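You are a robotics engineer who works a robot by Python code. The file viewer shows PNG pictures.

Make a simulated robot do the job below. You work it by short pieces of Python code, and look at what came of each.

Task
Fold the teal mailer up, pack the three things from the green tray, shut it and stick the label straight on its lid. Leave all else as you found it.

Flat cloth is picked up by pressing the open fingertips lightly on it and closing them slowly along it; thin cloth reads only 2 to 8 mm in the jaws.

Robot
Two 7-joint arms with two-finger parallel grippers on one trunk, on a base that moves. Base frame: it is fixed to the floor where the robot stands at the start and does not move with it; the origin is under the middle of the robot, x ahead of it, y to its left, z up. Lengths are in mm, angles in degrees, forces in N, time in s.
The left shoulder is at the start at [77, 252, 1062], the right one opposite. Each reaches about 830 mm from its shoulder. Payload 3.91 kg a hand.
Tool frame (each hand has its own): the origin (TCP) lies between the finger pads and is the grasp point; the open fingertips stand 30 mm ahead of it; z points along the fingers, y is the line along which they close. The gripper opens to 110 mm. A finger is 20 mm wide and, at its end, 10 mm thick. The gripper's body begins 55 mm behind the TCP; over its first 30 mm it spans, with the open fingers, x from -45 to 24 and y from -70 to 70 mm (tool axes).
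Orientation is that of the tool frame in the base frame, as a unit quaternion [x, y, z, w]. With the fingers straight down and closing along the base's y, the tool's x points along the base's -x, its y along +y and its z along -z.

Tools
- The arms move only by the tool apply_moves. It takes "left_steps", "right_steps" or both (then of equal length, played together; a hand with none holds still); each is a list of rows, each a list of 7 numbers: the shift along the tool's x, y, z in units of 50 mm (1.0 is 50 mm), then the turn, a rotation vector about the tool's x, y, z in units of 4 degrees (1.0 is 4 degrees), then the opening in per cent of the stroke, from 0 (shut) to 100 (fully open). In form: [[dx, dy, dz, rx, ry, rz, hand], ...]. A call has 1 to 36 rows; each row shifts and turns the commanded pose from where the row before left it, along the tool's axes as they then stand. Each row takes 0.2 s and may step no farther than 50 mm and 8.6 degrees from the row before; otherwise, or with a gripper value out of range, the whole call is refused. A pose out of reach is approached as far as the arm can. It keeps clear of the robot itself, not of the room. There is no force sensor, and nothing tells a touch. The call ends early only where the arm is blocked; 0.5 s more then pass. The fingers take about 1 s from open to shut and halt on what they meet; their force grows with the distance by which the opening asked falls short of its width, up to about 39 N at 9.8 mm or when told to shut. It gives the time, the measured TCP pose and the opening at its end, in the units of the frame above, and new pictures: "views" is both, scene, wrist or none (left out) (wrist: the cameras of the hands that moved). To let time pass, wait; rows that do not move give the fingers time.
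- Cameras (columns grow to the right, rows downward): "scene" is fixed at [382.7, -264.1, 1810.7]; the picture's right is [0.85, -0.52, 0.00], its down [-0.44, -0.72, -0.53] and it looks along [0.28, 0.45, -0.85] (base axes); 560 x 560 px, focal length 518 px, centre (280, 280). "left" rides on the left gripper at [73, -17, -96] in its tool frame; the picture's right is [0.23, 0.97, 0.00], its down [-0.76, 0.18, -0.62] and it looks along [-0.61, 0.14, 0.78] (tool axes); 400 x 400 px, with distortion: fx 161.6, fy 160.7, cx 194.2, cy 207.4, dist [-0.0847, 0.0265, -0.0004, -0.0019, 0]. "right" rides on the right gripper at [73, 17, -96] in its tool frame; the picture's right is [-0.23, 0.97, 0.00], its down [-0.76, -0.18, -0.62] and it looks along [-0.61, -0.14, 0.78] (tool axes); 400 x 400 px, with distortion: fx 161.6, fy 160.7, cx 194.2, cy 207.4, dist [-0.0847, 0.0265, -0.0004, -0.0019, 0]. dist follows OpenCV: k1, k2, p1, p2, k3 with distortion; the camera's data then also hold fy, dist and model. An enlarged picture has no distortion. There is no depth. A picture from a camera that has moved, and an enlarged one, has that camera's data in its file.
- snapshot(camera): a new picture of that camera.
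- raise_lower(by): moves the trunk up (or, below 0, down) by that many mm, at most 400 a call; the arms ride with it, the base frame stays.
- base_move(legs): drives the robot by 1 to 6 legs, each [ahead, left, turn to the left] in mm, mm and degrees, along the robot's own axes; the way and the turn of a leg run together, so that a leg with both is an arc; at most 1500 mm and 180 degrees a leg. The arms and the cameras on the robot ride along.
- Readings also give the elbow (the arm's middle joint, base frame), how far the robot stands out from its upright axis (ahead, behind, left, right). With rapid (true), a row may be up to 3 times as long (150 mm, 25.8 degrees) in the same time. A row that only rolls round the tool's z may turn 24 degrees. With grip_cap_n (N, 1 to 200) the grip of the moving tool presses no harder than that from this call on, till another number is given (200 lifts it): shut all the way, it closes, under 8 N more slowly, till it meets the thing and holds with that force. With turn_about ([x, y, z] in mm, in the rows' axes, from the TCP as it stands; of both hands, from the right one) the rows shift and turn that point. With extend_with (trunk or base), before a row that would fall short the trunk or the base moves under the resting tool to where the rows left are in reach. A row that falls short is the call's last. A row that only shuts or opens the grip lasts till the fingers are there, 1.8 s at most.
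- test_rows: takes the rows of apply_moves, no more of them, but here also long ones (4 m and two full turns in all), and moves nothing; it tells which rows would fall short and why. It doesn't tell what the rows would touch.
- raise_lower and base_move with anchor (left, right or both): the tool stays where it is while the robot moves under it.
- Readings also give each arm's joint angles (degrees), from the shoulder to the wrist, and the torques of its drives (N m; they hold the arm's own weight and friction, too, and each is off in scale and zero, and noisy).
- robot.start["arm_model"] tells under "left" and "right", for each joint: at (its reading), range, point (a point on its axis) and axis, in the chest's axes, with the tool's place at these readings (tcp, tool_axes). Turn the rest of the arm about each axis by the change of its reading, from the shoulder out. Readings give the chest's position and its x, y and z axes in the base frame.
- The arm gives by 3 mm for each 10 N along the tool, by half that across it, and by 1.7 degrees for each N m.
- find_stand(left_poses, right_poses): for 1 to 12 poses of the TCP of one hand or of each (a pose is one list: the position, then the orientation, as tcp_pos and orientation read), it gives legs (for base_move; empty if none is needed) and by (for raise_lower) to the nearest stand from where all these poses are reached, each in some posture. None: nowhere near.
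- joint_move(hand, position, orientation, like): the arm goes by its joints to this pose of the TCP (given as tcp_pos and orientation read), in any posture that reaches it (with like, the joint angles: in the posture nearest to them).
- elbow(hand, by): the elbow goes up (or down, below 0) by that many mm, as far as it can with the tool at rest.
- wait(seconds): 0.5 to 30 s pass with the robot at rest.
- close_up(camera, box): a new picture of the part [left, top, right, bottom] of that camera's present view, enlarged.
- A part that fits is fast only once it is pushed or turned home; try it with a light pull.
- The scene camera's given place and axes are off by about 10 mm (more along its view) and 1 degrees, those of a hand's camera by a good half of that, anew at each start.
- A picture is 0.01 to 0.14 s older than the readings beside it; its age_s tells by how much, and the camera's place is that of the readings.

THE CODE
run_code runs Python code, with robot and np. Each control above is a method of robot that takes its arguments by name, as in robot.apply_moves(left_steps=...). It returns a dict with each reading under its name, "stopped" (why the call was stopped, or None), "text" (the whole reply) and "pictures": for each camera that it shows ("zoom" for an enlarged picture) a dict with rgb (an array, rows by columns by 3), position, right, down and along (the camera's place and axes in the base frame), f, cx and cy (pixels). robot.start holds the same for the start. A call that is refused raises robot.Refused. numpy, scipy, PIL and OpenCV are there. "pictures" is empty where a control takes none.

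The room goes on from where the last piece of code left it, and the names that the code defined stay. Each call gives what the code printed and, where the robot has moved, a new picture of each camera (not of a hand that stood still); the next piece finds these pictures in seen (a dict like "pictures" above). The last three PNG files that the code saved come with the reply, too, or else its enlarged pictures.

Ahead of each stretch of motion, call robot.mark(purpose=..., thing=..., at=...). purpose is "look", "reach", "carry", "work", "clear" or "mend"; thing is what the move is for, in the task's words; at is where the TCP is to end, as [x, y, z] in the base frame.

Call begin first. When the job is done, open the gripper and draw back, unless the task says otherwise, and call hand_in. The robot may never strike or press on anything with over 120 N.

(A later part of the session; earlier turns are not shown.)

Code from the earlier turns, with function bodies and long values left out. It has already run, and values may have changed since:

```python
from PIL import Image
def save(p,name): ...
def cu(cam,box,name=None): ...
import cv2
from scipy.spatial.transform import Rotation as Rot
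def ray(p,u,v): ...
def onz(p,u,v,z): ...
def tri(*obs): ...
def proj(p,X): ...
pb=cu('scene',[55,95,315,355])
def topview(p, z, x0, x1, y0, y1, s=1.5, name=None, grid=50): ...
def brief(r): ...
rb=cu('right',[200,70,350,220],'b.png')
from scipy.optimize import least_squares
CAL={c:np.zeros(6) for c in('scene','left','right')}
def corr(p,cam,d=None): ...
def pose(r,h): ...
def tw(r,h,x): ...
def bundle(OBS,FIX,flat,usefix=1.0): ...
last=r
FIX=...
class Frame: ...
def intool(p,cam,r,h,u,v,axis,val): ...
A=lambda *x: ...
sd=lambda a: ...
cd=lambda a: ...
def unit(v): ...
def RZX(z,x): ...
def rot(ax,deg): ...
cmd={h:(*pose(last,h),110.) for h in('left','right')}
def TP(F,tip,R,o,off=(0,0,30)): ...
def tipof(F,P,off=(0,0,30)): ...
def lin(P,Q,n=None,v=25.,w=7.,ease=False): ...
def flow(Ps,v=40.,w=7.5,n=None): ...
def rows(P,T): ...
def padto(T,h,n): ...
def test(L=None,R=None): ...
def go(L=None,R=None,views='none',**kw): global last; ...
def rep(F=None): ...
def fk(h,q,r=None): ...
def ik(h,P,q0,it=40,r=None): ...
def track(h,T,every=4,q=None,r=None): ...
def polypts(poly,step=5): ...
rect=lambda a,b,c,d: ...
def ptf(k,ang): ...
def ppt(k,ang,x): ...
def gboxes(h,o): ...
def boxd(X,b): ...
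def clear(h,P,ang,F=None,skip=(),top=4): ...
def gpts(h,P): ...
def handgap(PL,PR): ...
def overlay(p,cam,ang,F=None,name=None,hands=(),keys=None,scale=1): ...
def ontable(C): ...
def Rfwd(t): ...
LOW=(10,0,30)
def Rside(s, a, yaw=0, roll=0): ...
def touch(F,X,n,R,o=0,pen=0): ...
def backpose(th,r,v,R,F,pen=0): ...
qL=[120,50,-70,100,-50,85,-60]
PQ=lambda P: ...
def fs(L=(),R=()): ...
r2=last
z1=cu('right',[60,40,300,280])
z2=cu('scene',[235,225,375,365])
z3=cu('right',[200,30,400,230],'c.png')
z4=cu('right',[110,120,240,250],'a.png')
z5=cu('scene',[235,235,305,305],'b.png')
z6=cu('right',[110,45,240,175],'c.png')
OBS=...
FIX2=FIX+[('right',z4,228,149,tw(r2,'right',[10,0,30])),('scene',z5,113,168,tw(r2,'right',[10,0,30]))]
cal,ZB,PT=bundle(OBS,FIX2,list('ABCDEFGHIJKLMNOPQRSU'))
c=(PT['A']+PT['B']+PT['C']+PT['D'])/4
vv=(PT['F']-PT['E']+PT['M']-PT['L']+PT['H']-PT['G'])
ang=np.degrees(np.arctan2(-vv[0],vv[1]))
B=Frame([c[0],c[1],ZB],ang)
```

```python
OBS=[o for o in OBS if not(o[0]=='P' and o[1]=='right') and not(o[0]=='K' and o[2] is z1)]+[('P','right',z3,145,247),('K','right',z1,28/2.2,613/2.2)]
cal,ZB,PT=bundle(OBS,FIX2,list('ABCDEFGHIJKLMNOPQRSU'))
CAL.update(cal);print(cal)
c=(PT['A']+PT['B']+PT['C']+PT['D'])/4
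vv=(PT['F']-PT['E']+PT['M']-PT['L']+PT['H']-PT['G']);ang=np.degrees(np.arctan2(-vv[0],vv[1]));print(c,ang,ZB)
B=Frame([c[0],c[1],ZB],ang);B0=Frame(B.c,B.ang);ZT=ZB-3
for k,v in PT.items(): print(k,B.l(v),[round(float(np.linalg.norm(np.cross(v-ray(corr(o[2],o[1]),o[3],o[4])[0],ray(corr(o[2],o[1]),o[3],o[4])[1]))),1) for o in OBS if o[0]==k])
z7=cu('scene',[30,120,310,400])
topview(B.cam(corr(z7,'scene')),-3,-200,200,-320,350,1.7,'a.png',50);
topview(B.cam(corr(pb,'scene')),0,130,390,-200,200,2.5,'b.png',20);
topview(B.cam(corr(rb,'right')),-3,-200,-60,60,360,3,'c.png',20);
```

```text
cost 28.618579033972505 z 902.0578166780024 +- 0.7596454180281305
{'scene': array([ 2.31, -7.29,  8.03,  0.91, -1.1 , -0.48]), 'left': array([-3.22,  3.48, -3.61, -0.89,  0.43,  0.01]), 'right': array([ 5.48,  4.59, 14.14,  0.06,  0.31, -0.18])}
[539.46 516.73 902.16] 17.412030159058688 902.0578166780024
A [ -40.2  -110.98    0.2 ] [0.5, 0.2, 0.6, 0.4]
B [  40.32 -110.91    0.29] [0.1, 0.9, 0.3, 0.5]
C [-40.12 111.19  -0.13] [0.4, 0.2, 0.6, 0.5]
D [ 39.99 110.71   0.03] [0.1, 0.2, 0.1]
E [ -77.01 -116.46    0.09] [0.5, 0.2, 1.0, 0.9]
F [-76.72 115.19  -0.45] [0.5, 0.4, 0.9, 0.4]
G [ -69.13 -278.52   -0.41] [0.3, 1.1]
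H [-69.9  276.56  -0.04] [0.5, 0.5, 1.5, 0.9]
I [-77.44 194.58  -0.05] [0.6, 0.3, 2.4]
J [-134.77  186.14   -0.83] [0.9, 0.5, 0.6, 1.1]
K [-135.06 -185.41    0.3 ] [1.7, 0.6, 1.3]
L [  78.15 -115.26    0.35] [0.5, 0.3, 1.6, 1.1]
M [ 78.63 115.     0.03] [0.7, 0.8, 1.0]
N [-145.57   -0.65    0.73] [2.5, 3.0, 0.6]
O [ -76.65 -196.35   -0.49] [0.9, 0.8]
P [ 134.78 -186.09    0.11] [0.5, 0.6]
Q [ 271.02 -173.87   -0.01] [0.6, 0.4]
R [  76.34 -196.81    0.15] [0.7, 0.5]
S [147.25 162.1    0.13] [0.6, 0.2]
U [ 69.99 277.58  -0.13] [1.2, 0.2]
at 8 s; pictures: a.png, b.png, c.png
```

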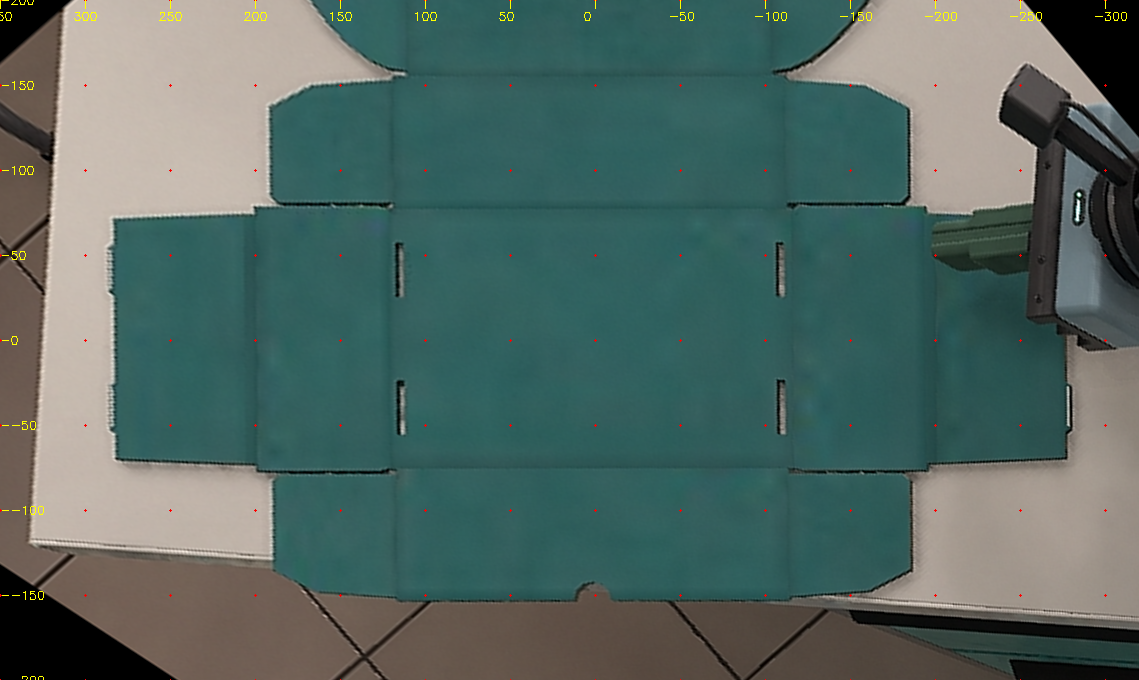

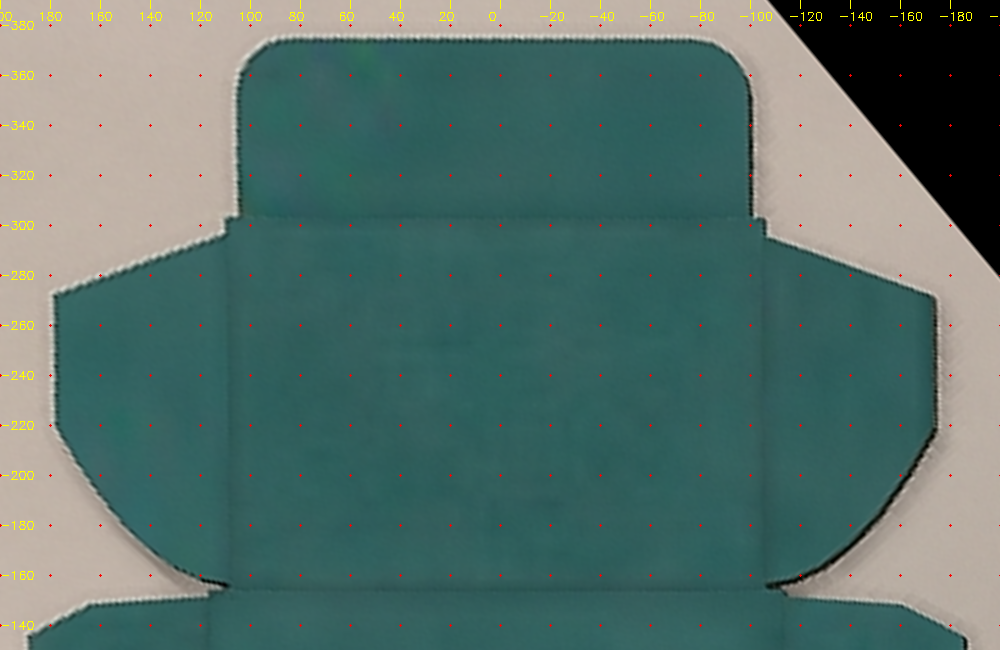

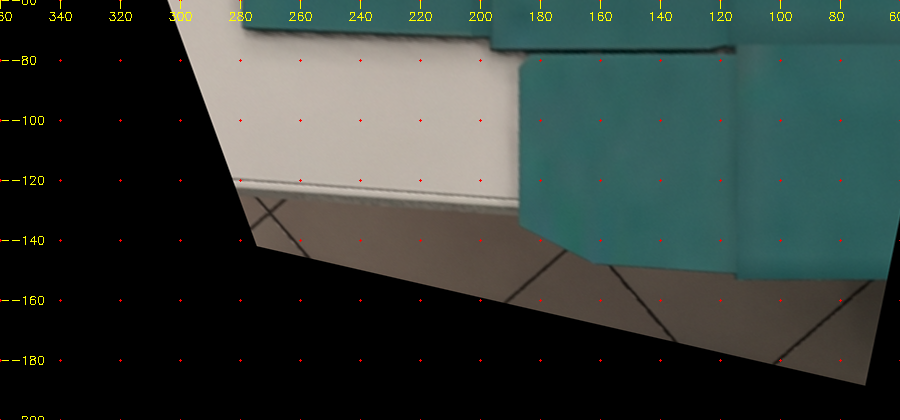

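```python
PAN={'base':(None,None,None,rect(-76,76,-117.5,117.5)),
'front':('base',(-76,0),(0,1,0),rect(-153.5,-76,-114.5,114.5)),
'back':('base',(76,0),(0,-1,0),rect(76,153.5,-114.5,114.5)),
'lid':('back',(153.5,0),(0,-1,0),rect(153.5,302,-106.5,106.5)),
'tuck':('lid',(302,0),(0,-1,0),[(302,-102),(357,-102),(368,-96),(373.5,-85),(373.5,85),(368,96),(357,102),(302,102)])}
for s,n in((1,'L'),(-1,'R')):
    M=lambda P:[(x,s*y) for x,y in P]
    PAN['fe'+n]=('front',(0,s*114.5),(s,0,0),M([(-78.5,114.5),(-78.5,183),(-82,186),(-135,186),(-147.5,162),(-150.5,114.5)]))
    PAN['be'+n]=('back',(0,s*114.5),(s,0,0),M([(78.5,114.5),(78.5,183),(82,186),(135,186),(147.5,162),(150.5,114.5)]))
    PAN['fl'+n]=('lid',(0,s*106.5),(s,0,0),M([(155.5,106.5),(159,122),(167,135),(181,150),(199,164),(219,176),(271,176),(295,106.5)]))
    PAN['out'+n]=('base',(0,s*117.5),(s,0,0),M(rect(-76.5,76.5,117.5,196)))
    PAN['sp'+n]=('out'+n,(0,s*196),(s,0,0),M(rect(-73,73,196,202.5)))
    PAN['in'+n]=('sp'+n,(0,s*202.5),(s,0,0),M([(-72.5,202.5),(72.5,202.5),(70,277.5),(-70,277.5)]))
PPTS={k:polypts(v[3]) for k,v in PAN.items()}
ZT=899.5
TF=Frame(B0.w([-143.5,0,0]),B0.ang-4.3)
B1=Frame(TF.w([35,0,0]),TF.ang)
La=TP(B0,[-72,20,90],Rfwd(28),110,LOW)
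qa=ik('left',La,qL)[0];print(qa)
robot.mark(purpose='reach',thing='base of the teal mailer',at=list(map(float,La[0])))
r=robot.joint_move(hand='left',position=list(map(float,La[0])),orientation=list(map(float,La[1].as_quat())),like=list(map(float,qa)))
last=r;cmd['left']=La;print(r['stopped']);rep()
```

```text
[141.17  18.66 -85.05 114.64 -97.05  95.49 -84.57]
None
left tip [-62.6  21.5  94.1] err [ 0.5  1.4 -0.6] rot [ 0.2 -0.1 -0.1] open 109.8 J [140  19 -84 115 -98  96 -85] elb [-154.  325.  263.]
right tip [  35.2 -230.4   39.2] err [ 1.  -0.8  0.2] rot [-0.1 -0.3  0. ] open 0.2 J [102  59 -68  83 -35  66 -77] elb [-278. -523.  101.]
t 14.7 chest [82.5, 370.5, 1073.4]
at 15 s; pictures: scene, left
```

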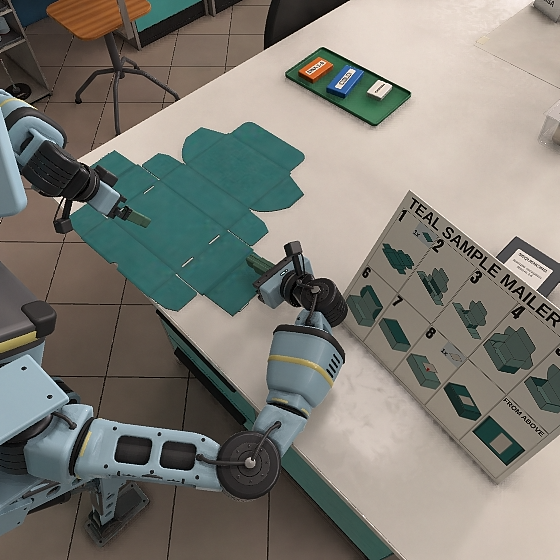

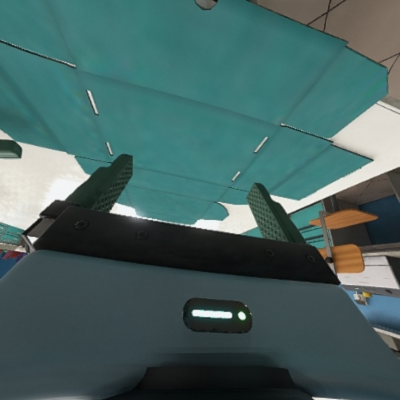

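```python
y1=cu('left',[40,45,170,175],'a.png')
y2=cu('left',[215,85,335,205],'b.png')
r3=last
Lb=TP(B0,[-62,20,-3],Rfwd(30),110,LOW);Lc=TP(B1,[-62,20,-3],Rfwd(30),110,LOW);Lc2=TP(B1,[-61,20,-12],Rfwd(30),110,LOW);Ld=TP(B1,[-10,20,-4],Rfwd(45),110,LOW)
print(test(lin(cmd['left'],Lb)+lin(Lb,Lc)+lin(Lc,Lc2)+lin(Lc2,Ld)))
```

```text
every row is in reach
at 15 s; pictures: scene, a.png, b.png
```

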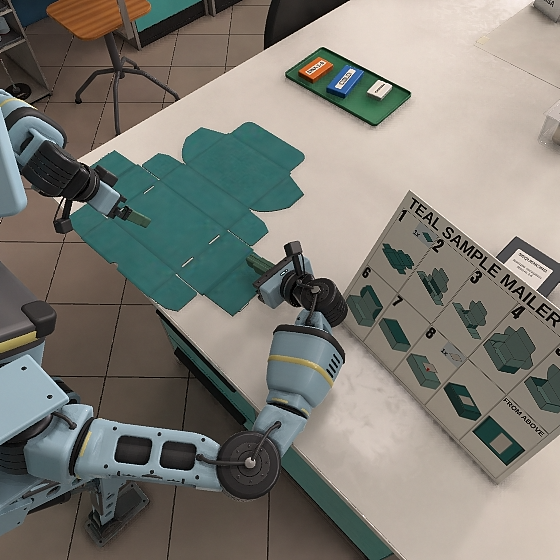

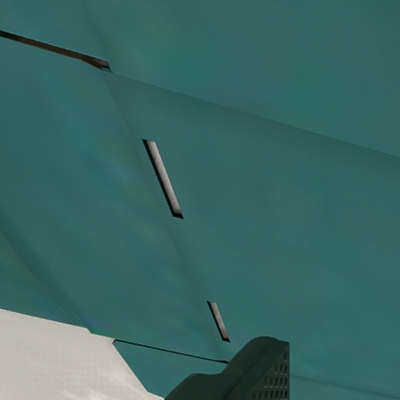

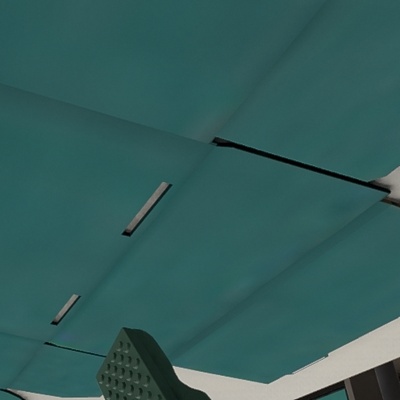

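```python
OBS+=[('A','left',y1,164,182),('B','left',y1,219,323),('E','left',y1,108,66),('L','left',y1,230,362),('C','left',y2,146,210),('D','left',y2,66,310),('F','left',y2,215,141),('I','left',y2,390,192),('M','left',y2,45,343),('U','left',y2,268,384)]
cal,ZB,PT=bundle(OBS,FIX2,list('ABCDEFGHIJKLMNOPQRSU'))
CAL.update(cal);print(cal)
c=(PT['A']+PT['B']+PT['C']+PT['D'])/4
vv=(PT['F']-PT['E']+PT['M']-PT['L']+PT['H']-PT['G']);ang=np.degrees(np.arctan2(-vv[0],vv[1]));print(c,ang,ZB)
B=Frame([c[0],c[1],ZB],ang);B0=Frame(B.c,B.ang)
TF=Frame(B0.w([-143.5,0,0]),B0.ang-4.3);B1=Frame(TF.w([35,0,0]),TF.ang)
Lb=TP(B0,[-62,20,-3],Rfwd(30),110,LOW);Lb0=TP(B0,[-62,20,8],Rfwd(30),110,LOW)
robot.mark(purpose='reach',thing='base of the teal mailer',at=list(map(float,Lb[0])))
go(L=lin(cmd['left'],Lb0,n=4,ease=True)+lin(Lb0,Lb,n=3));print(last['left_joint torques'],r3['left_joint torques'])
```

```text
cost 32.57527632610425 z 902.2150166046351 +- 0.6906419714364588
{'scene': array([ 0.81, -7.28,  5.5 ,  0.9 , -1.01, -0.45]), 'left': array([-3.4 ,  4.45, -3.92, -0.6 ,  0.56, -0.05]), 'right': array([ 5.55,  4.67, 13.83,  0.06,  0.29, -0.16])}
[539.51 516.63 902.37] 17.364768214267514 902.2150166046351
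left tip [-53.4  20.4   5.8] err [-0.1  0.4  3.8] rot [-0.1 -0.1  0.1] open 109.8 J [ 132   19  -93  119 -112   91  -80] elb [-145.  328.  215.]
right tip [  35.  -230.2   39.4] err [ 0.6 -0.7  0.5] rot [ 0.1 -0.3  0.1] open 0.2 J [102  59 -68  83 -35  66 -77] elb [-277. -523.  101.]
t 16.5 chest [82.1, 370.4, 1073.5]
[14.78, -0.55, 4.81, 0.35, 0.06, -0.2, 0.28] [18.17, 0.26, 6.8, -1.43, -0.4, -0.01, 0.21]
at 17 s; pictures: scene, left
```

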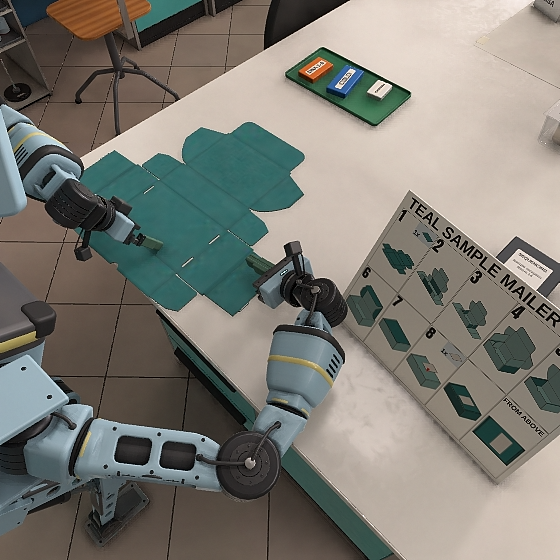

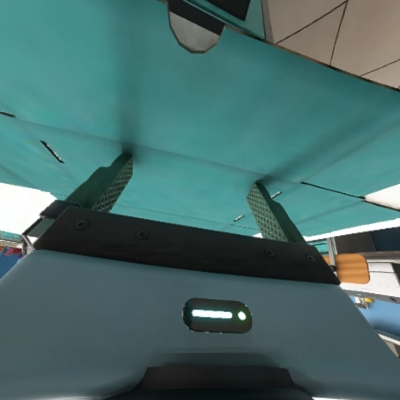

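```python
ZB=903.;ZT=900.
for F in(B,B0,B1,TF): F.c[2]=ZB
Lc=TP(B1,[-62,20,-3.8],Rfwd(30),110,LOW)
robot.mark(purpose='work',thing='teal mailer (draw it over the table edge)',at=list(map(float,Lc[0])))
go(L=lin(cmd['left'],Lc,n=9,ease=True));B=Frame(B1.c,B1.ang);rep()
overlay(cu('scene',[20,120,300,400]),'scene',{},name='a.png',scale=1.6);
overlay(cu('right',[60,20,340,300]),'right',{},name='b.png',scale=2.2);
```

```text
left tip [-160.7   21.8    3.8] err [-0.7  0.4  2.4] rot [ 0.2 -0.5  0.2] open 109.8 J [ 133   15  -91  136 -109   98  -64] elb [-139.  309.  221.]
right tip [  35.3 -230.4   38. ] err [ 0.9 -0.9 -0. ] rot [-0.1 -0.3  0. ] open 0.2 J [102  58 -68  83 -35  66 -77] elb [-279. -524.  100.]
t 18.6 chest [82.0, 370.8, 1074.6]
left tip [-53.8  20.5   3.8] err [-0.7  0.3  2.4] rot [ 0.2 -0.5  0.2] open 109.8 J [ 133   15  -91  136 -109   98  -64] elb [-54. 309. 221.]
right tip [ 160.6 -216.3   38. ] err [ 1.  -0.8 -0. ] rot [-0.  -0.3  0. ] open 0.2 J [102  58 -68  83 -35  66 -77] elb [-131. -533.  100.]
t 18.6 chest [82.0, 370.8, 1074.6]
at 19 s; pictures: scene, left, a.png, b.png
```

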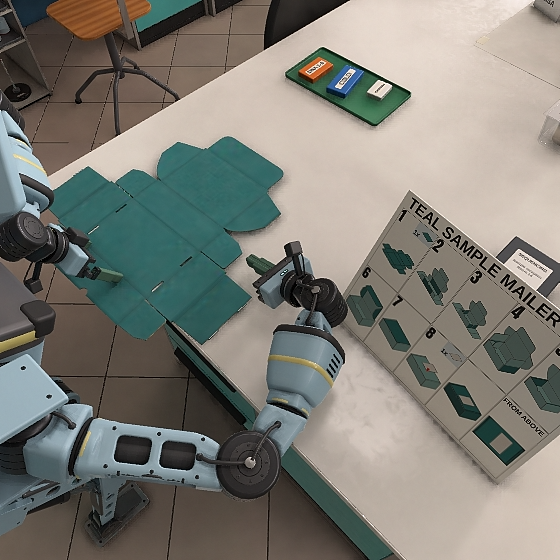

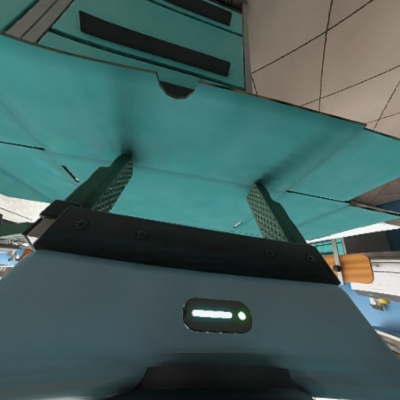

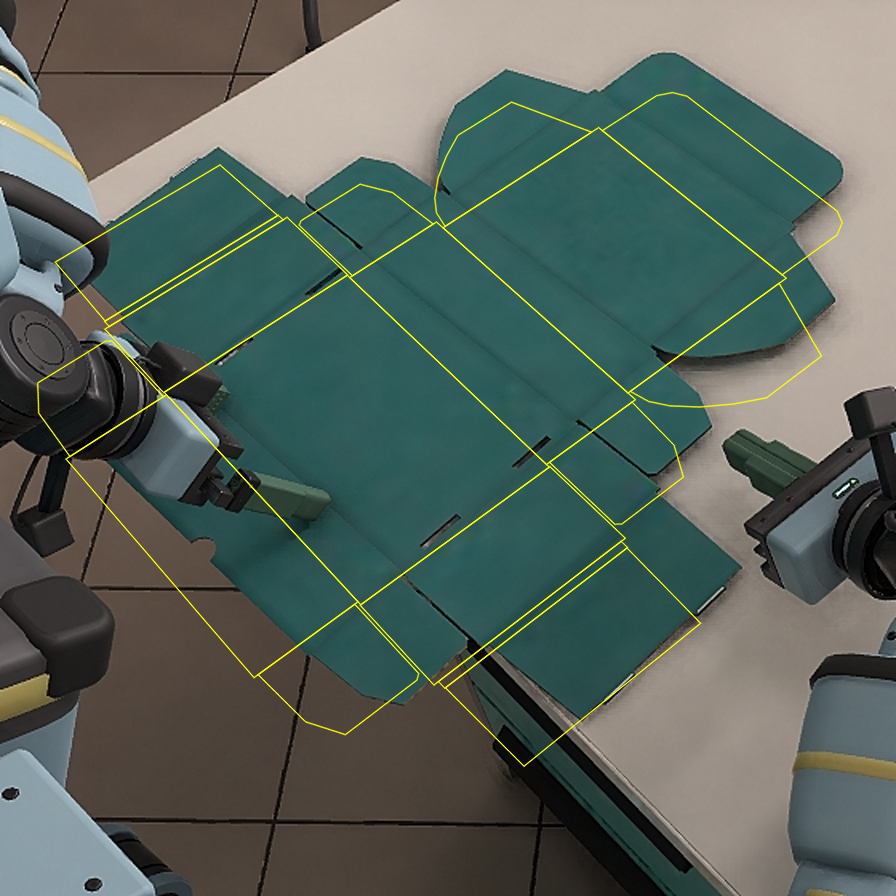

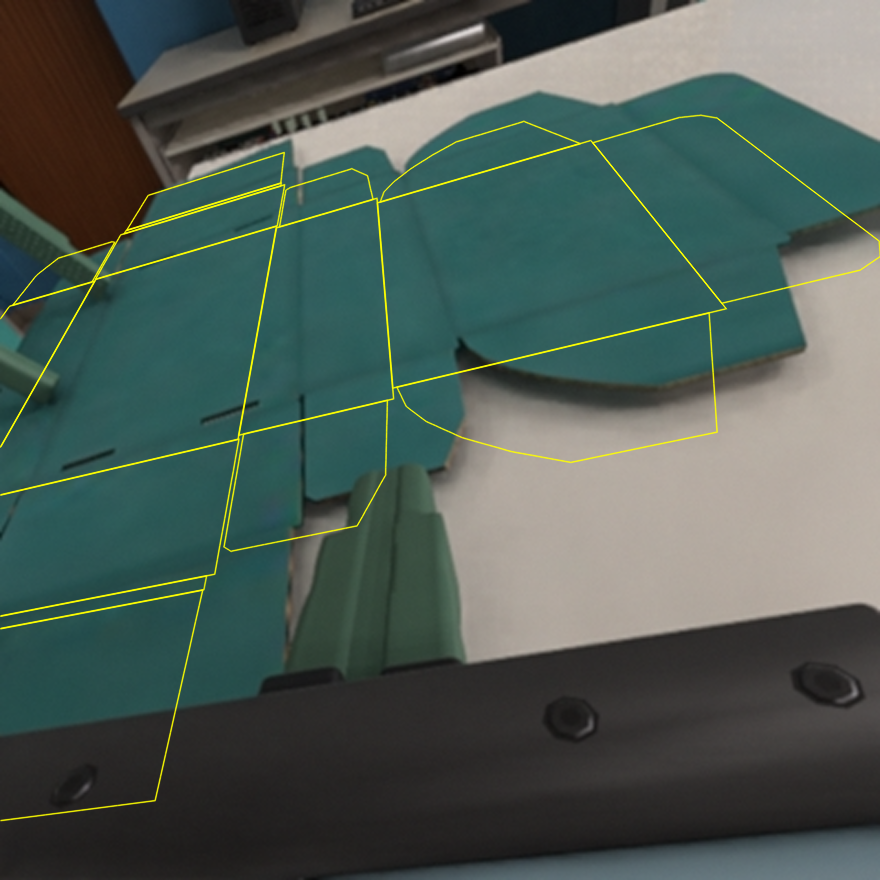

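```python
FT={'A':('base',-40.2,-111),'B':('base',40.2,-111),'C':('base',-40.2,111),'D':('base',40.2,111),'E':('base',-77,-115.5),'F':('base',-77,115.5),'L':('base',78,-115.5),'M':('base',78,115.5),
'G':('inR',-70,-277.5),'G2':('inR',70,-277.5),'H':('inL',-70,277.5),'U':('inL',70,277.5),'R':('outR',76.5,-196),'O':('outR',-76.5,-196),'I':('outL',-76.5,196),'I2':('outL',76.5,196),
'P':('beR',135,-186),'P2':('beR',147.5,-162),'P0':('beR',80,-185),'S':('beL',147.5,162),'S1':('beL',135,186),'S0':('beL',80,185),
'K':('feR',-135,-186),'K2':('feR',-147.5,-162),'K0':('feR',-80,-185),'J':('feL',-135,186),'J2':('feL',-147.5,162),'J0':('feL',-80,185),
'Q':('flR',271,-175),'Q2':('flR',219,-175.5),'QL':('flL',271,176),'QL2':('flL',219,176),'N':('front',-145,0),'TR':('lid',302,-106.5),'TL':('lid',302,106.5),
'BR':('back',153.5,-114.5),'BL':('back',153.5,114.5),'FR':('front',-153.5,-114.5),'FL':('front',-153.5,114.5)}
def fitbox(obs,free,ang0=None,F0=None,pose_free=(1,1,1),tilt=False,verbose=True):
    """obs: (cam,pic,scale,{name:(u,v)}); free: crease names"""
    F0=F0 or B;ang0=dict(ang0 or {});ang0.pop('_T',None)
    def build(x):
        F=Frame(F0.c+A(x[0],x[1],0),F0.ang+x[2]);a=dict(ang0);a.update(zip(free,x[6:]))
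        if tilt:
            R=Rot.from_rotvec(np.radians([x[5],-x[4],0]));a['_T']=(R,A(0,0,x[3]))
        return F,a
    def res(x,show=False):
        F,a=build(x);out=[]
        for cam,p,s,d in obs:
            q=corr(p,cam)
            for n,(u,v) in d.items():
                ft=FT[n] if n in FT else n;X=F.w(ppt(ft[0],a,[ft[1],ft[2],ft[3] if len(ft)>3 else -0.5]));o,dd=ray(q,u/s,v/s);e=np.cross(X-o,dd);out+=list(e)
                if show: print(cam[0],n,np.linalg.norm(e).round(1),end='; ')
        w=[0.01 if f else 3 for f in pose_free]
        return np.r_[out,x[:3]*w,x[3:6]*0.01,(x[6:]-x0[6:])*0.02]
    x0=np.r_[np.zeros(6),[ang0.get(k,0.) for k in free]]
    s=least_squares(res,x0,loss='soft_l1',f_scale=1.5)
    if verbose: res(s.x,True);print()
    F,a=build(s.x);print('frame in TF',TF.l(F.c).round(1),'yaw',round(F.ang-TF.ang,2),'dz,pitch,roll',s.x[3:6].round(1),{k:round(float(v),1) for k,v in a.items() if k!='_T'})
    return F,a
ps=cu('scene',[20,120,300,400]);pr_=cu('right',[60,20,340,300])
obs=[('scene',ps,1.6,dict(A=(441,531),B=(531,452),C=(235,352),D=(322,283),E=(405,578),L=(578,421),M=(361,247),R=(659,491),G2=(741,567),G=(582,718),P=(711,426),Q=(834,300),Q2=(789,344),U=(218,148),S1=(361,157),QL=(506,70),QL2=(457,102),N=(209,541),TR=(796,232))),
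('right',pr_,2.2,dict(A=(88,460),B=(230,412),L=(302,395),R=(301,526),P=(449,467),Q=(805,347),Q2=(659,386),TR=(790,243),QL=(541,92)))]
F,a=fitbox(obs,['front','back','lid','outR','outL','flR','flL'],tilt=True)
print(tipof(F,(*pose(last,'left'),0),LOW))
overlay(ps,'scene',a,F,name='a.png',scale=1.6);overlay(pr_,'right',a,F,name='b.png',scale=2.2);overlay(seen['left'],'left',a,F,name='c.png',scale=2.2);
print(last['left_joint torques'])
```

```text
s A 0.3; s B 0.8; s C 0.8; s D 2.0; s E 3.8; s L 0.3; s M 0.5; s R 1.5; s G2 0.5; s G 0.9; s P 0.3; s Q 1.5; s Q2 2.2; s U 1.3; s S1 0.5; s QL 0.3; s QL2 2.2; s N 0.5; s TR 1.2; r A 0.9; r B 0.7; r L 0.1; r R 0.1; r P 1.4; r Q 0.2; r Q2 0.4; r TR 1.8; r QL 4.4; 
frame in TF [61.1  3.9  0. ] yaw 3.74 dz,pitch,roll [2.2 3.  0.3] {'front': -1.1, 'back': -2.0, 'lid': -1.8, 'outR': 0.1, 'outL': -0.5, 'flR': 1.9, 'flL': 1.0}
[-87.25  22.26  -1.32]
[14.12, 0.5, 4.84, 0.78, 0.41, -0.13, 0.22]
at 19 s; pictures: a.png, b.png, c.png
```

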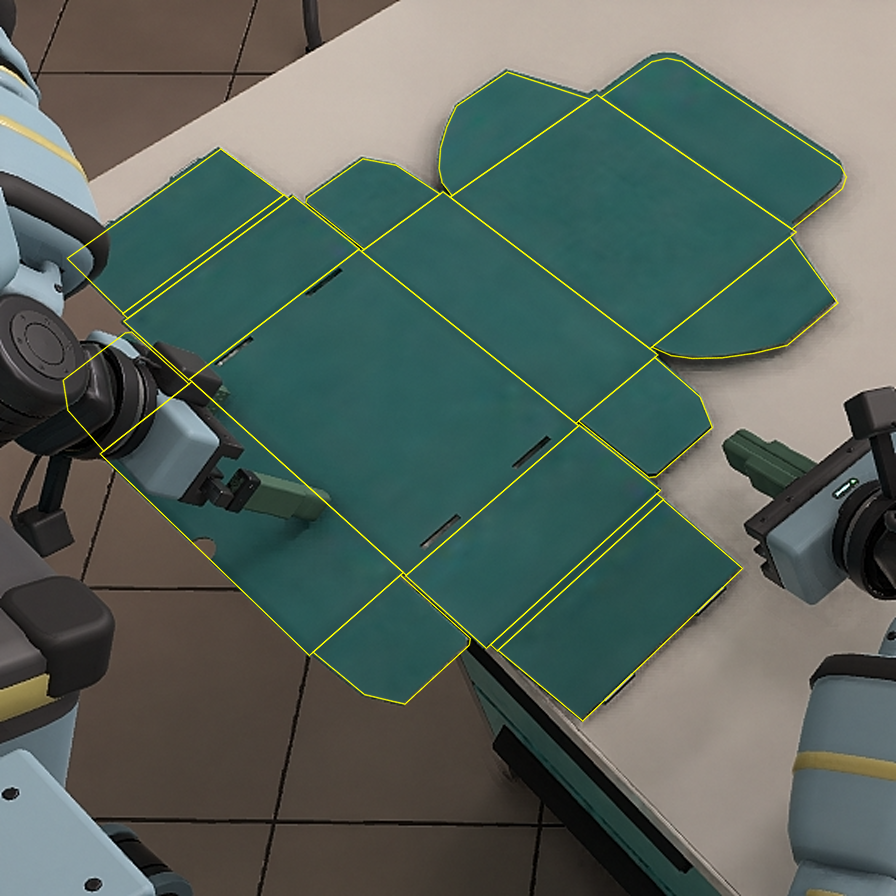

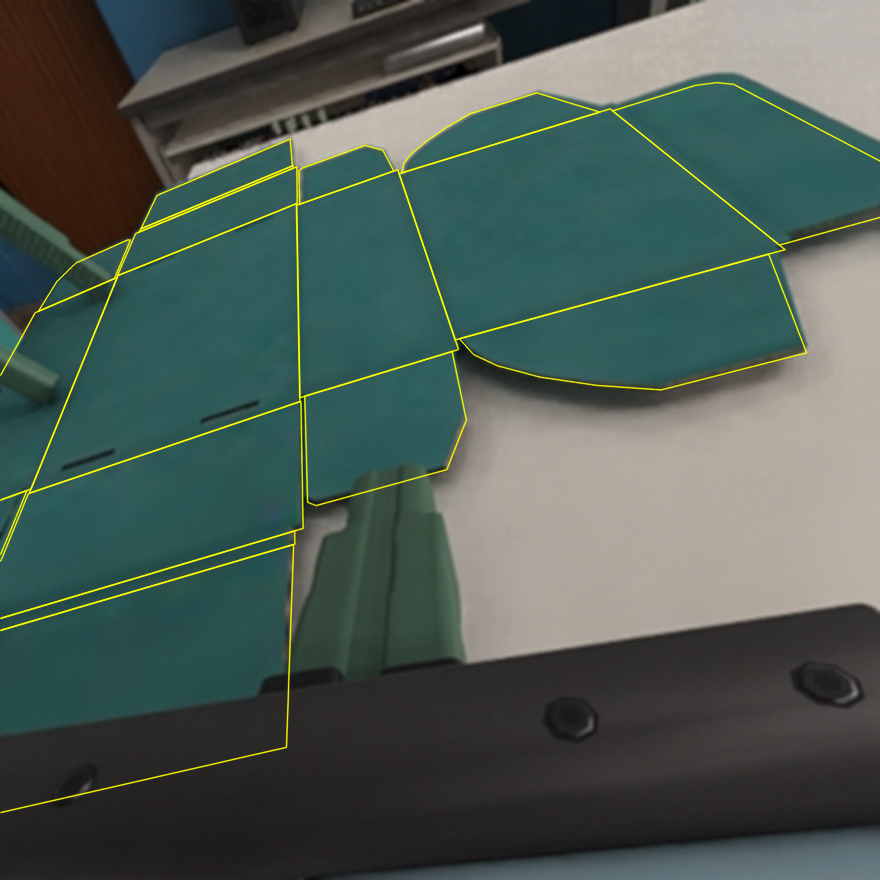

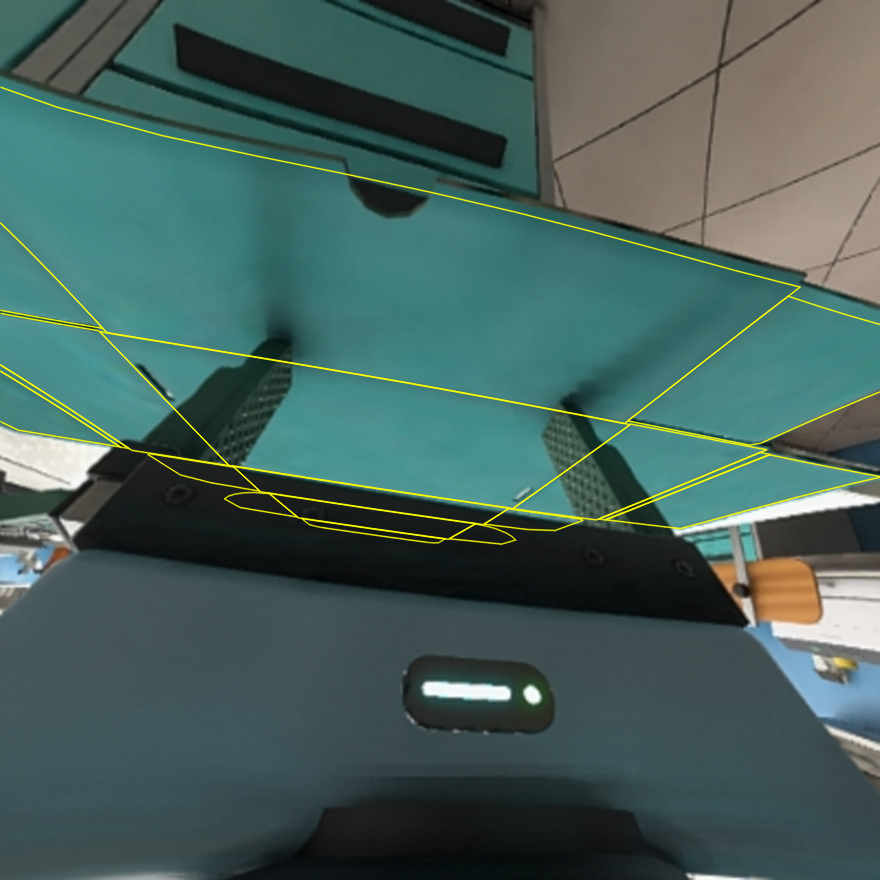

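```python
B=F;ANG=a
Lt=(cmd['left'][0]+TF.R.apply([0.5,0,-6.5]),cmd['left'][1],110.)
robot.mark(purpose='work',thing='teal mailer (tip its back up over the table edge)',at=list(map(float,Lt[0])))
go(L=lin(cmd['left'],Lt,n=6,ease=True));print(last['left_joint torques'])
ps=cu('scene',[20,100,300,380]);pr_=cu('right',[60,0,340,280])
def big(p,s,name): Image.fromarray(cv2.resize(np.asarray(p['rgb']).astype(np.uint8),None,fx=s,fy=s,interpolation=cv2.INTER_CUBIC)).save(name)
big(ps,1.6,'a.png');big(pr_,2.2,'b.png')
```

```text
left tip [-78.3  22.4  -3.3] err [-0.7  1.2  1.9] rot [-0.  -0.3  0. ] open 109.7 J [ 132   15  -92  136 -110   97  -64] elb [-61. 309. 218.]
right tip [ 119.7 -228.6   38.4] err [ 0.8 -0.9  0.4] rot [-0.1 -0.3  0. ] open 0.2 J [102  59 -68  83 -35  66 -77] elb [-188. -525.  101.]
t 20.3 chest [81.9, 370.8, 1074.7]
[14.14, 0.19, 4.71, 0.13, 0.08, 0.17, 0.25]
at 20 s; pictures: scene, left, a.png, b.png
```

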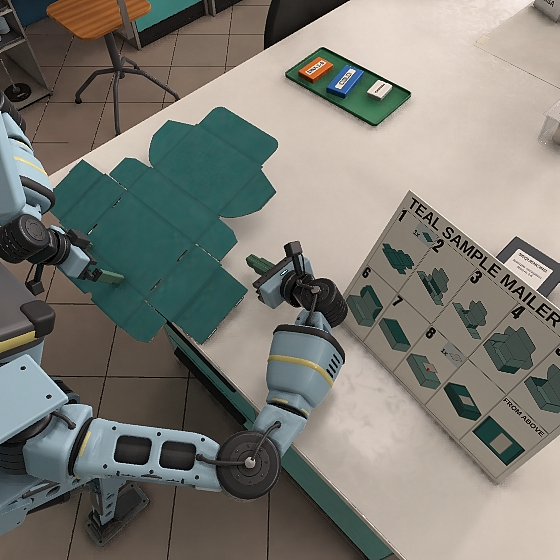

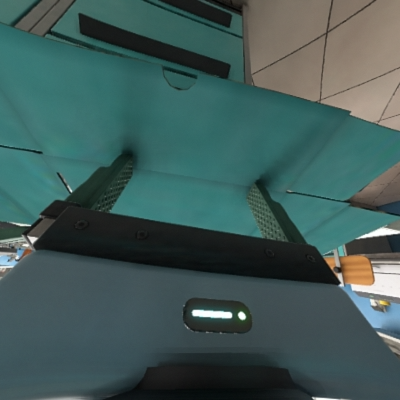

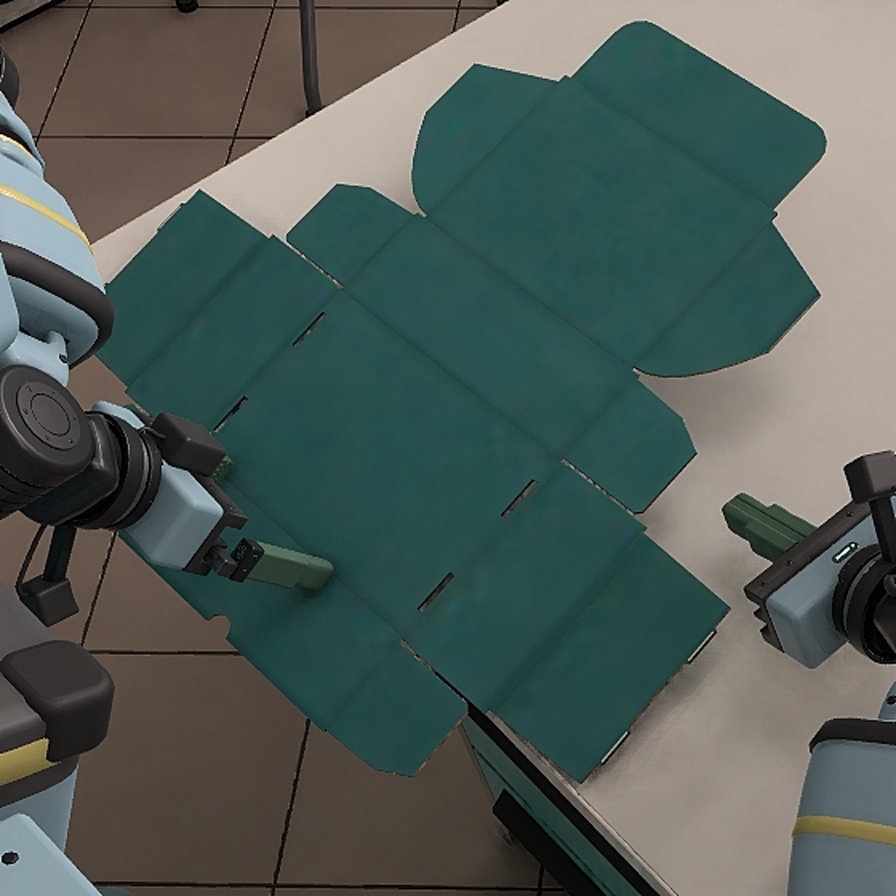

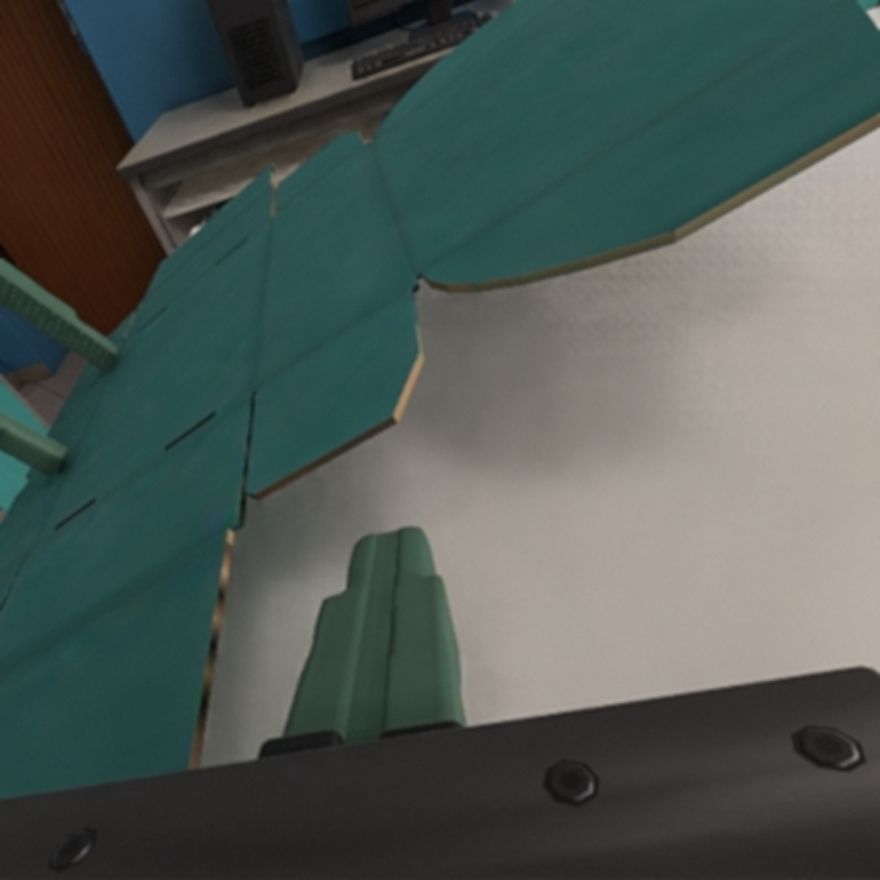

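```python
obs=[('scene',ps,1.6,dict(A=(436,592),B=(519,498),C=(231,414),D=(309,329),E=(402,642),L=(564,461),M=(342,287),R=(646,529),G2=(729,607),G=(582,782),P=(696,453),Q=(819,294),Q2=(768,352),U=(200,190),S1=(337,184),QL=(475,65),QL2=(427,110),N=(222,619),TR=(777,214),K=(416,774),K2=(367,768))),
('right',pr_,2.2,dict(A=(75,514),B=(190,431),L=(253,393),R=(239,525),P=(395,418),P2=(421,353),Q2=(674,234)))]
F,a=fitbox(obs,['front','back','lid','outR','outL','flR','flL'],tilt=True)
B=F;ANG=a
print(tipof(F,(*pose(last,'left'),0),LOW), ppt('lid',a,[164,-105,-3]),ppt('beR',a,[147,-162,-3]))
Rs=Rside(-1,20)
way=[cmd['right'],TP(B,[150,-198,29],Rs,0),TP(B,[160,-170,25],Rs,0),TP(B,[160,-100,24],Rs,0)]
TR=flow(way,v=22)
for P in TR: print(tipof(B,P).round(0),clear('right',P,a,top=3),B0.l(P[0]+P[1].apply([0,0,-190])).round(0))
print(test(R=TR))
```

```text
s A 0.3; s B 0.6; s C 0.3; s D 0.5; s E 2.0; s L 1.4; s M 0.2; s R 0.6; s G2 1.1; s G 0.9; s P 0.1; s Q 1.2; s Q2 0.9; s U 0.4; s S1 0.4; s QL 0.8; s QL2 2.0; s N 1.1; s TR 0.5; s K 2.6; s K2 4.1; r A 1.1; r B 0.7; r L 0.6; r R 0.2; r P 0.5; r P2 1.0; r Q2 0.7; 
frame in TF [57.4  4.5  0. ] yaw 3.92 dz,pitch,roll [15.9 16.6 -0.5] {'front': -0.2, 'back': -2.1, 'lid': -0.5, 'outR': 0.2, 'outL': -0.6, 'flR': 0.5, 'flL': -0.7}
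[-83.22  22.46  -8.34] [ 158.7  -104.85   57.63] [ 142.16 -161.86   53.93]
[ 133. -221.   35.] [(19.0, 'body2', 'table'), (24.7, 'body', 'table'), (26.6, 'body', 'inR')] [  34. -428.  110.]
[ 143. -210.   32.] [(15.8, 'body2', 'table'), (17.4, 'body', 'inR'), (21.5, 'body', 'table')] [  49. -418.  107.]
[ 150. -197.   29.] [(12.9, 'body2', 'table'), (13.4, 'body', 'inR'), (17.8, 'tip-1', 'beR')] [  62. -404.  104.]
[ 157. -180.   26.] [(10.0, 'body2', 'table'), (15.7, 'body', 'table'), (17.7, 'body', 'inR')] [  68. -388.  101.]
[ 162. -163.   25.] [(8.9, 'body2', 'table'), (14.6, 'body', 'table'), (16.2, 'fing-1', 'beR')] [  73. -371.  100.]
[ 164. -146.   24.] [(8.5, 'body2', 'table'), (13.5, 'fing-1', 'beR'), (14.2, 'body', 'table')] [  76. -354.  100.]
[ 164. -129.   24.] [(8.2, 'body2', 'table'), (9.4, 'fing-1', 'beR'), (13.0, 'car-1', 'beR')] [  76. -337.   99.]
[ 163. -114.   24.] [(4.2, 'car-1', 'beR'), (4.7, 'fing-1', 'beR'), (6.0, 'body', 'beR')] [  75. -321.   99.]
[ 160. -100.   24.] [(-7.0, 'body', 'beR'), (-4.7, 'body', 'flR'), (-3.4, 'car-1', 'beR')] [  72. -308.   99.]
every row is in reach
at 20 s; pictures: scene
```

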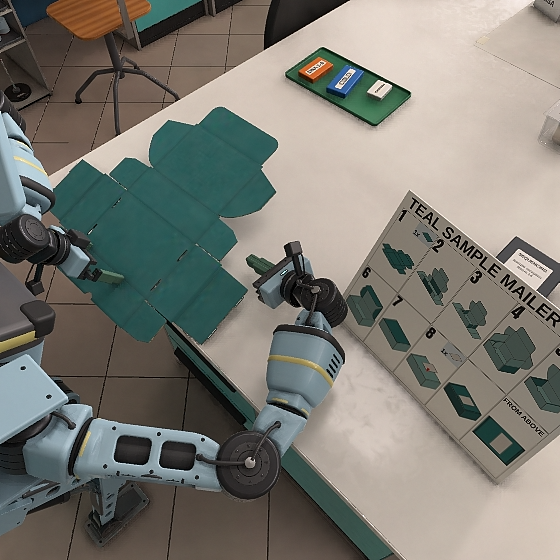

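```python
way=[cmd['right'],TP(B,[150,-198,29],Rs,0),TP(B,[159,-170,25],Rs,0),TP(B,[159,-111,24],Rs,0)]
TR=flow(way,v=22);print([clear('right',P,ANG,top=1) for P in TR[-3:]])
Lh=TP(B,[10,15,-5],Rfwd(45),110,LOW)
wayL=[cmd['left'],TP(B,[-83,22,0],Rfwd(30),110,LOW),TP(B,[-70,21,16],Rfwd(33),110,LOW),TP(B,[-15,16,24],Rfwd(43),110,LOW),TP(B,[10,15,15],Rfwd(45),110,LOW)]
TL=lin(wayL[0],wayL[1],n=3)+flow(wayL[1:],v=22)
print(test(L=TL+lin(TL[-1],Lh,n=5)))
for th in(90,110,120,125): print(th,clear('left',Lh,{'back':th},skip=[('tip','base')]))
robot.mark(purpose='reach',thing='back wall of the teal mailer',at=list(map(float,TR[-1][0])))
go(R=TR)
```

```text
[[(8.3, 'body2', 'table')], [(6.5, 'fing-1', 'beR')], [(0.1, 'car-1', 'beR')]]
every row is in reach
90 [(-2.0, 'tip+1', 'table'), (-2.0, 'tip-1', 'table'), (12.1, 'cam', 'front'), (14.2, 'fing+1', 'base')]
110 [(-2.0, 'tip+1', 'table'), (-2.0, 'tip-1', 'table'), (12.1, 'cam', 'front'), (14.2, 'fing+1', 'base')]
120 [(-2.0, 'tip+1', 'table'), (-2.0, 'tip-1', 'table'), (12.1, 'cam', 'front'), (14.2, 'fing+1', 'base')]
125 [(-2.0, 'tip+1', 'table'), (-2.0, 'tip-1', 'table'), (3.9, 'body2', 'lid'), (12.1, 'cam', 'front')]
left tip [-74.7  21.9  -3.2] err [-0.8  1.2  2. ] rot [-0.  -0.3  0. ] open 109.7 J [ 132   15  -92  136 -110   97  -64] elb [-56. 307. 216.]
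right tip [ 160.5 -110.5   25.6] err [1.5 0.5 1.6] rot [-0.  -0.   0.1] open 0.2 J [104  41 -70  75 -41  62 -74] elb [-117. -451.   86.]
t 22.2 chest [81.8, 370.8, 1074.7]
at 22 s; pictures: scene, right
```

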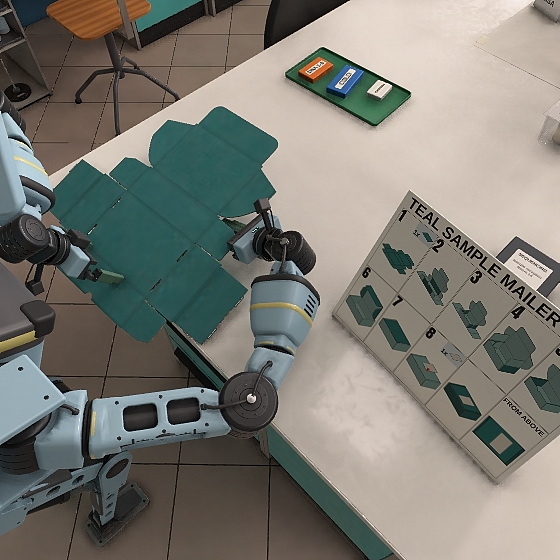

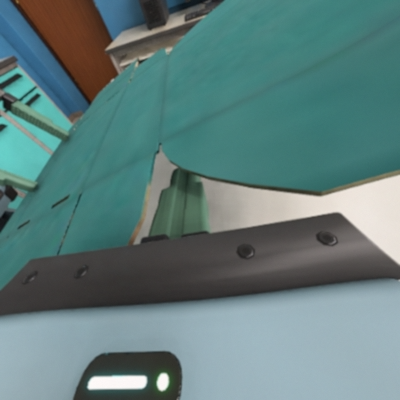

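```python
robot.mark(purpose='reach',thing='base of the teal mailer (hold it down)',at=list(map(float,Lh[0])))
go(L=TL)
ps=cu('scene',[20,100,300,380]);pr_=cu('right',[0,40,340,380]);big(ps,1.6,'a.png');big(pr_,2.2,'b.png')
```

```text
left tip [18.5 13.6 21.7] err [ 1.5 -1.5 -0.3] rot [ 0.1  0.2 -0. ] open 109.8 J [ 139   15 -100  128 -122   94  -66] elb [-64. 303. 248.]
right tip [ 160.1 -111.3   24.7] err [ 1.1 -0.3  0.6] rot [ 0.  -0.1  0. ] open 0.2 J [105  41 -71  75 -40  62 -74] elb [-116. -455.   91.]
t 24.4 chest [81.9, 370.7, 1071.6]
at 24 s; pictures: scene, left, a.png, b.png
```

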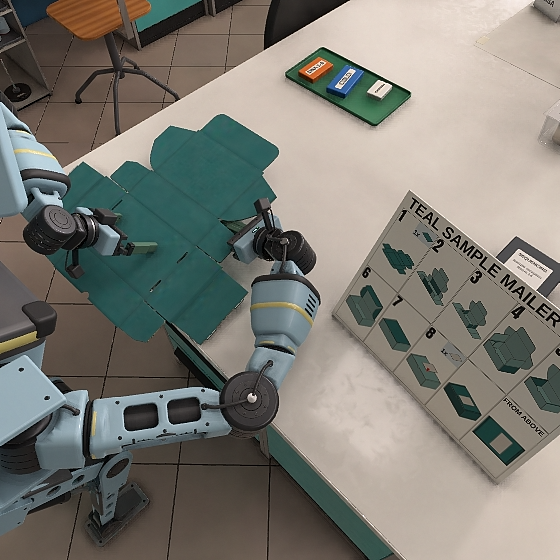

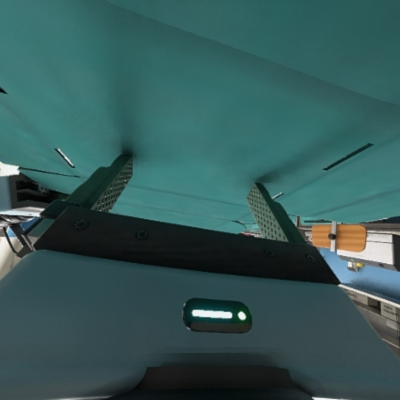

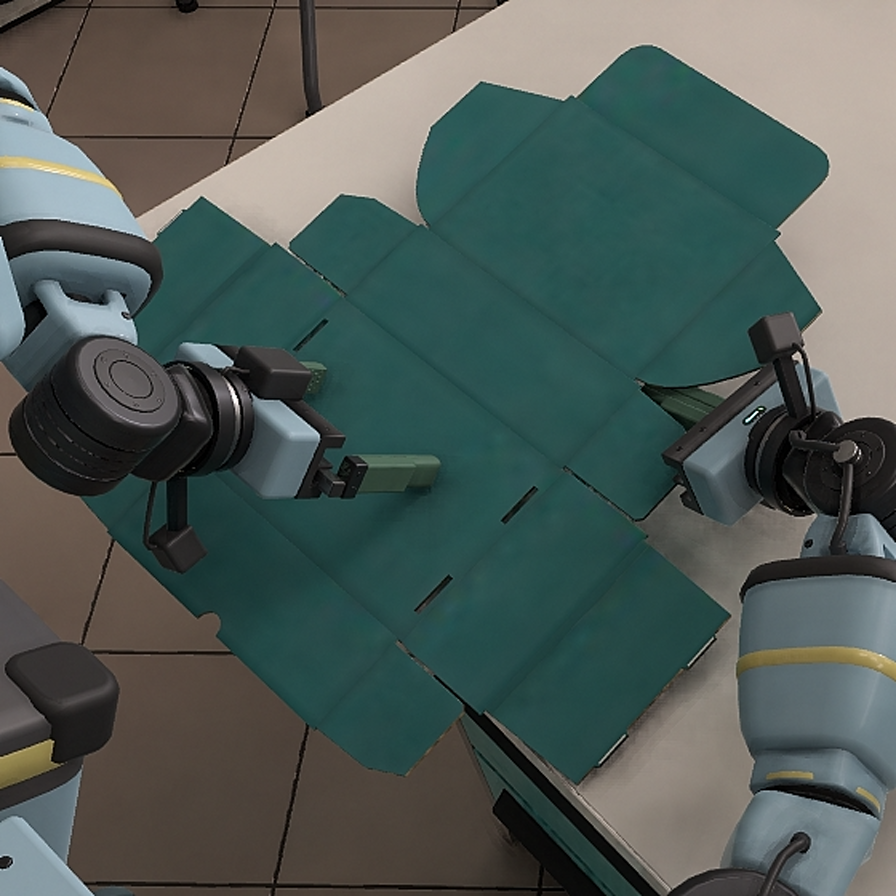

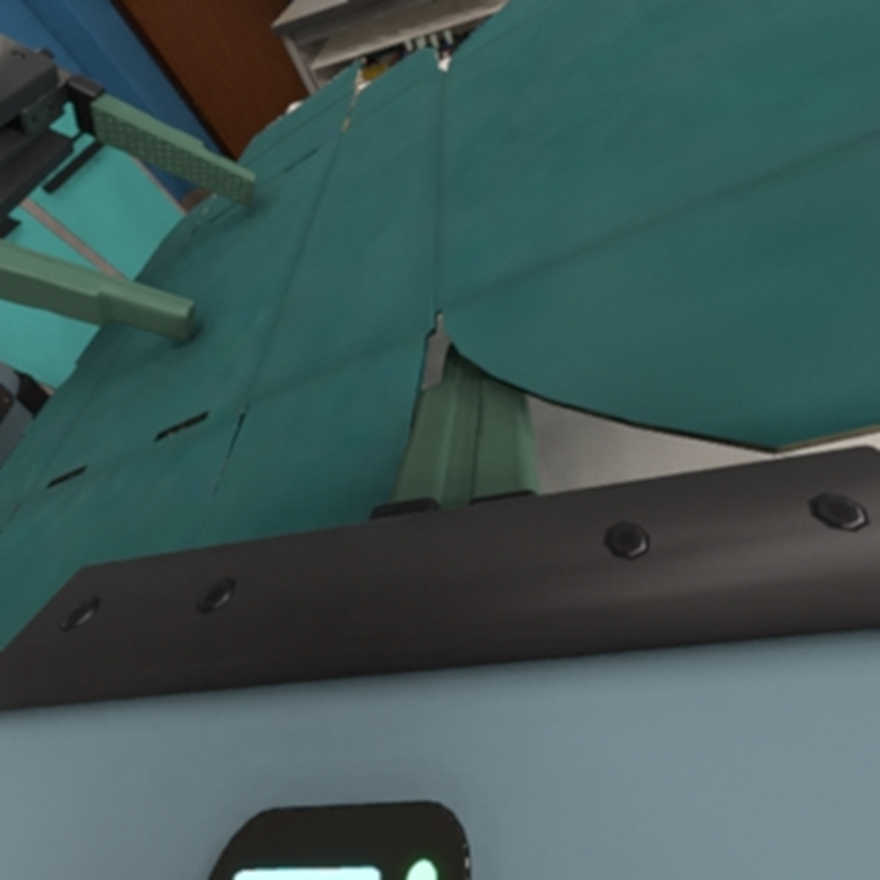

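```python
robot.mark(purpose='work',thing='base of the teal mailer (press it flat)',at=list(map(float,Lh[0])))
go(L=lin(cmd['left'],Lh,n=7,ease=True));print(last['left_joint torques'],last['right_joint torques'])
def look(sb=(20,80,320,380),rb=None,lb=None):
    global ps,pr_,pl_
    ps=cu('scene',sb);big(ps,1.6,'a.png')
    if rb: pr_=cu('right',rb);big(pr_,2.2,'b.png')
    if lb: pl_=cu('left',lb);big(pl_,2.2,'c.png')
look(rb=(0,20,340,360))
```

```text
left tip [18.4 14.9  9.8] err [ 0.8 -0.1  7.3] rot [-0.2 -1.2  0.1] open 109.7 J [ 138   14 -102  128 -125   94  -64] elb [-58. 302. 239.]
right tip [ 160.6 -111.6   22.8] err [ 1.6 -0.5 -1.2] rot [-0.1 -0.  -0. ] open 0.2 J [105  41 -71  76 -40  62 -74] elb [-117. -455.   87.]
t 26.0 chest [81.7, 370.4, 1071.7]
[9.13, -1.43, 1.04, 2.35, 2.29, -0.9, 0.23] [21.48, 2.82, 10.62, 1.72, 1.63, -0.94, -0.03]
at 26 s; pictures: scene, left, a.png, b.png
```

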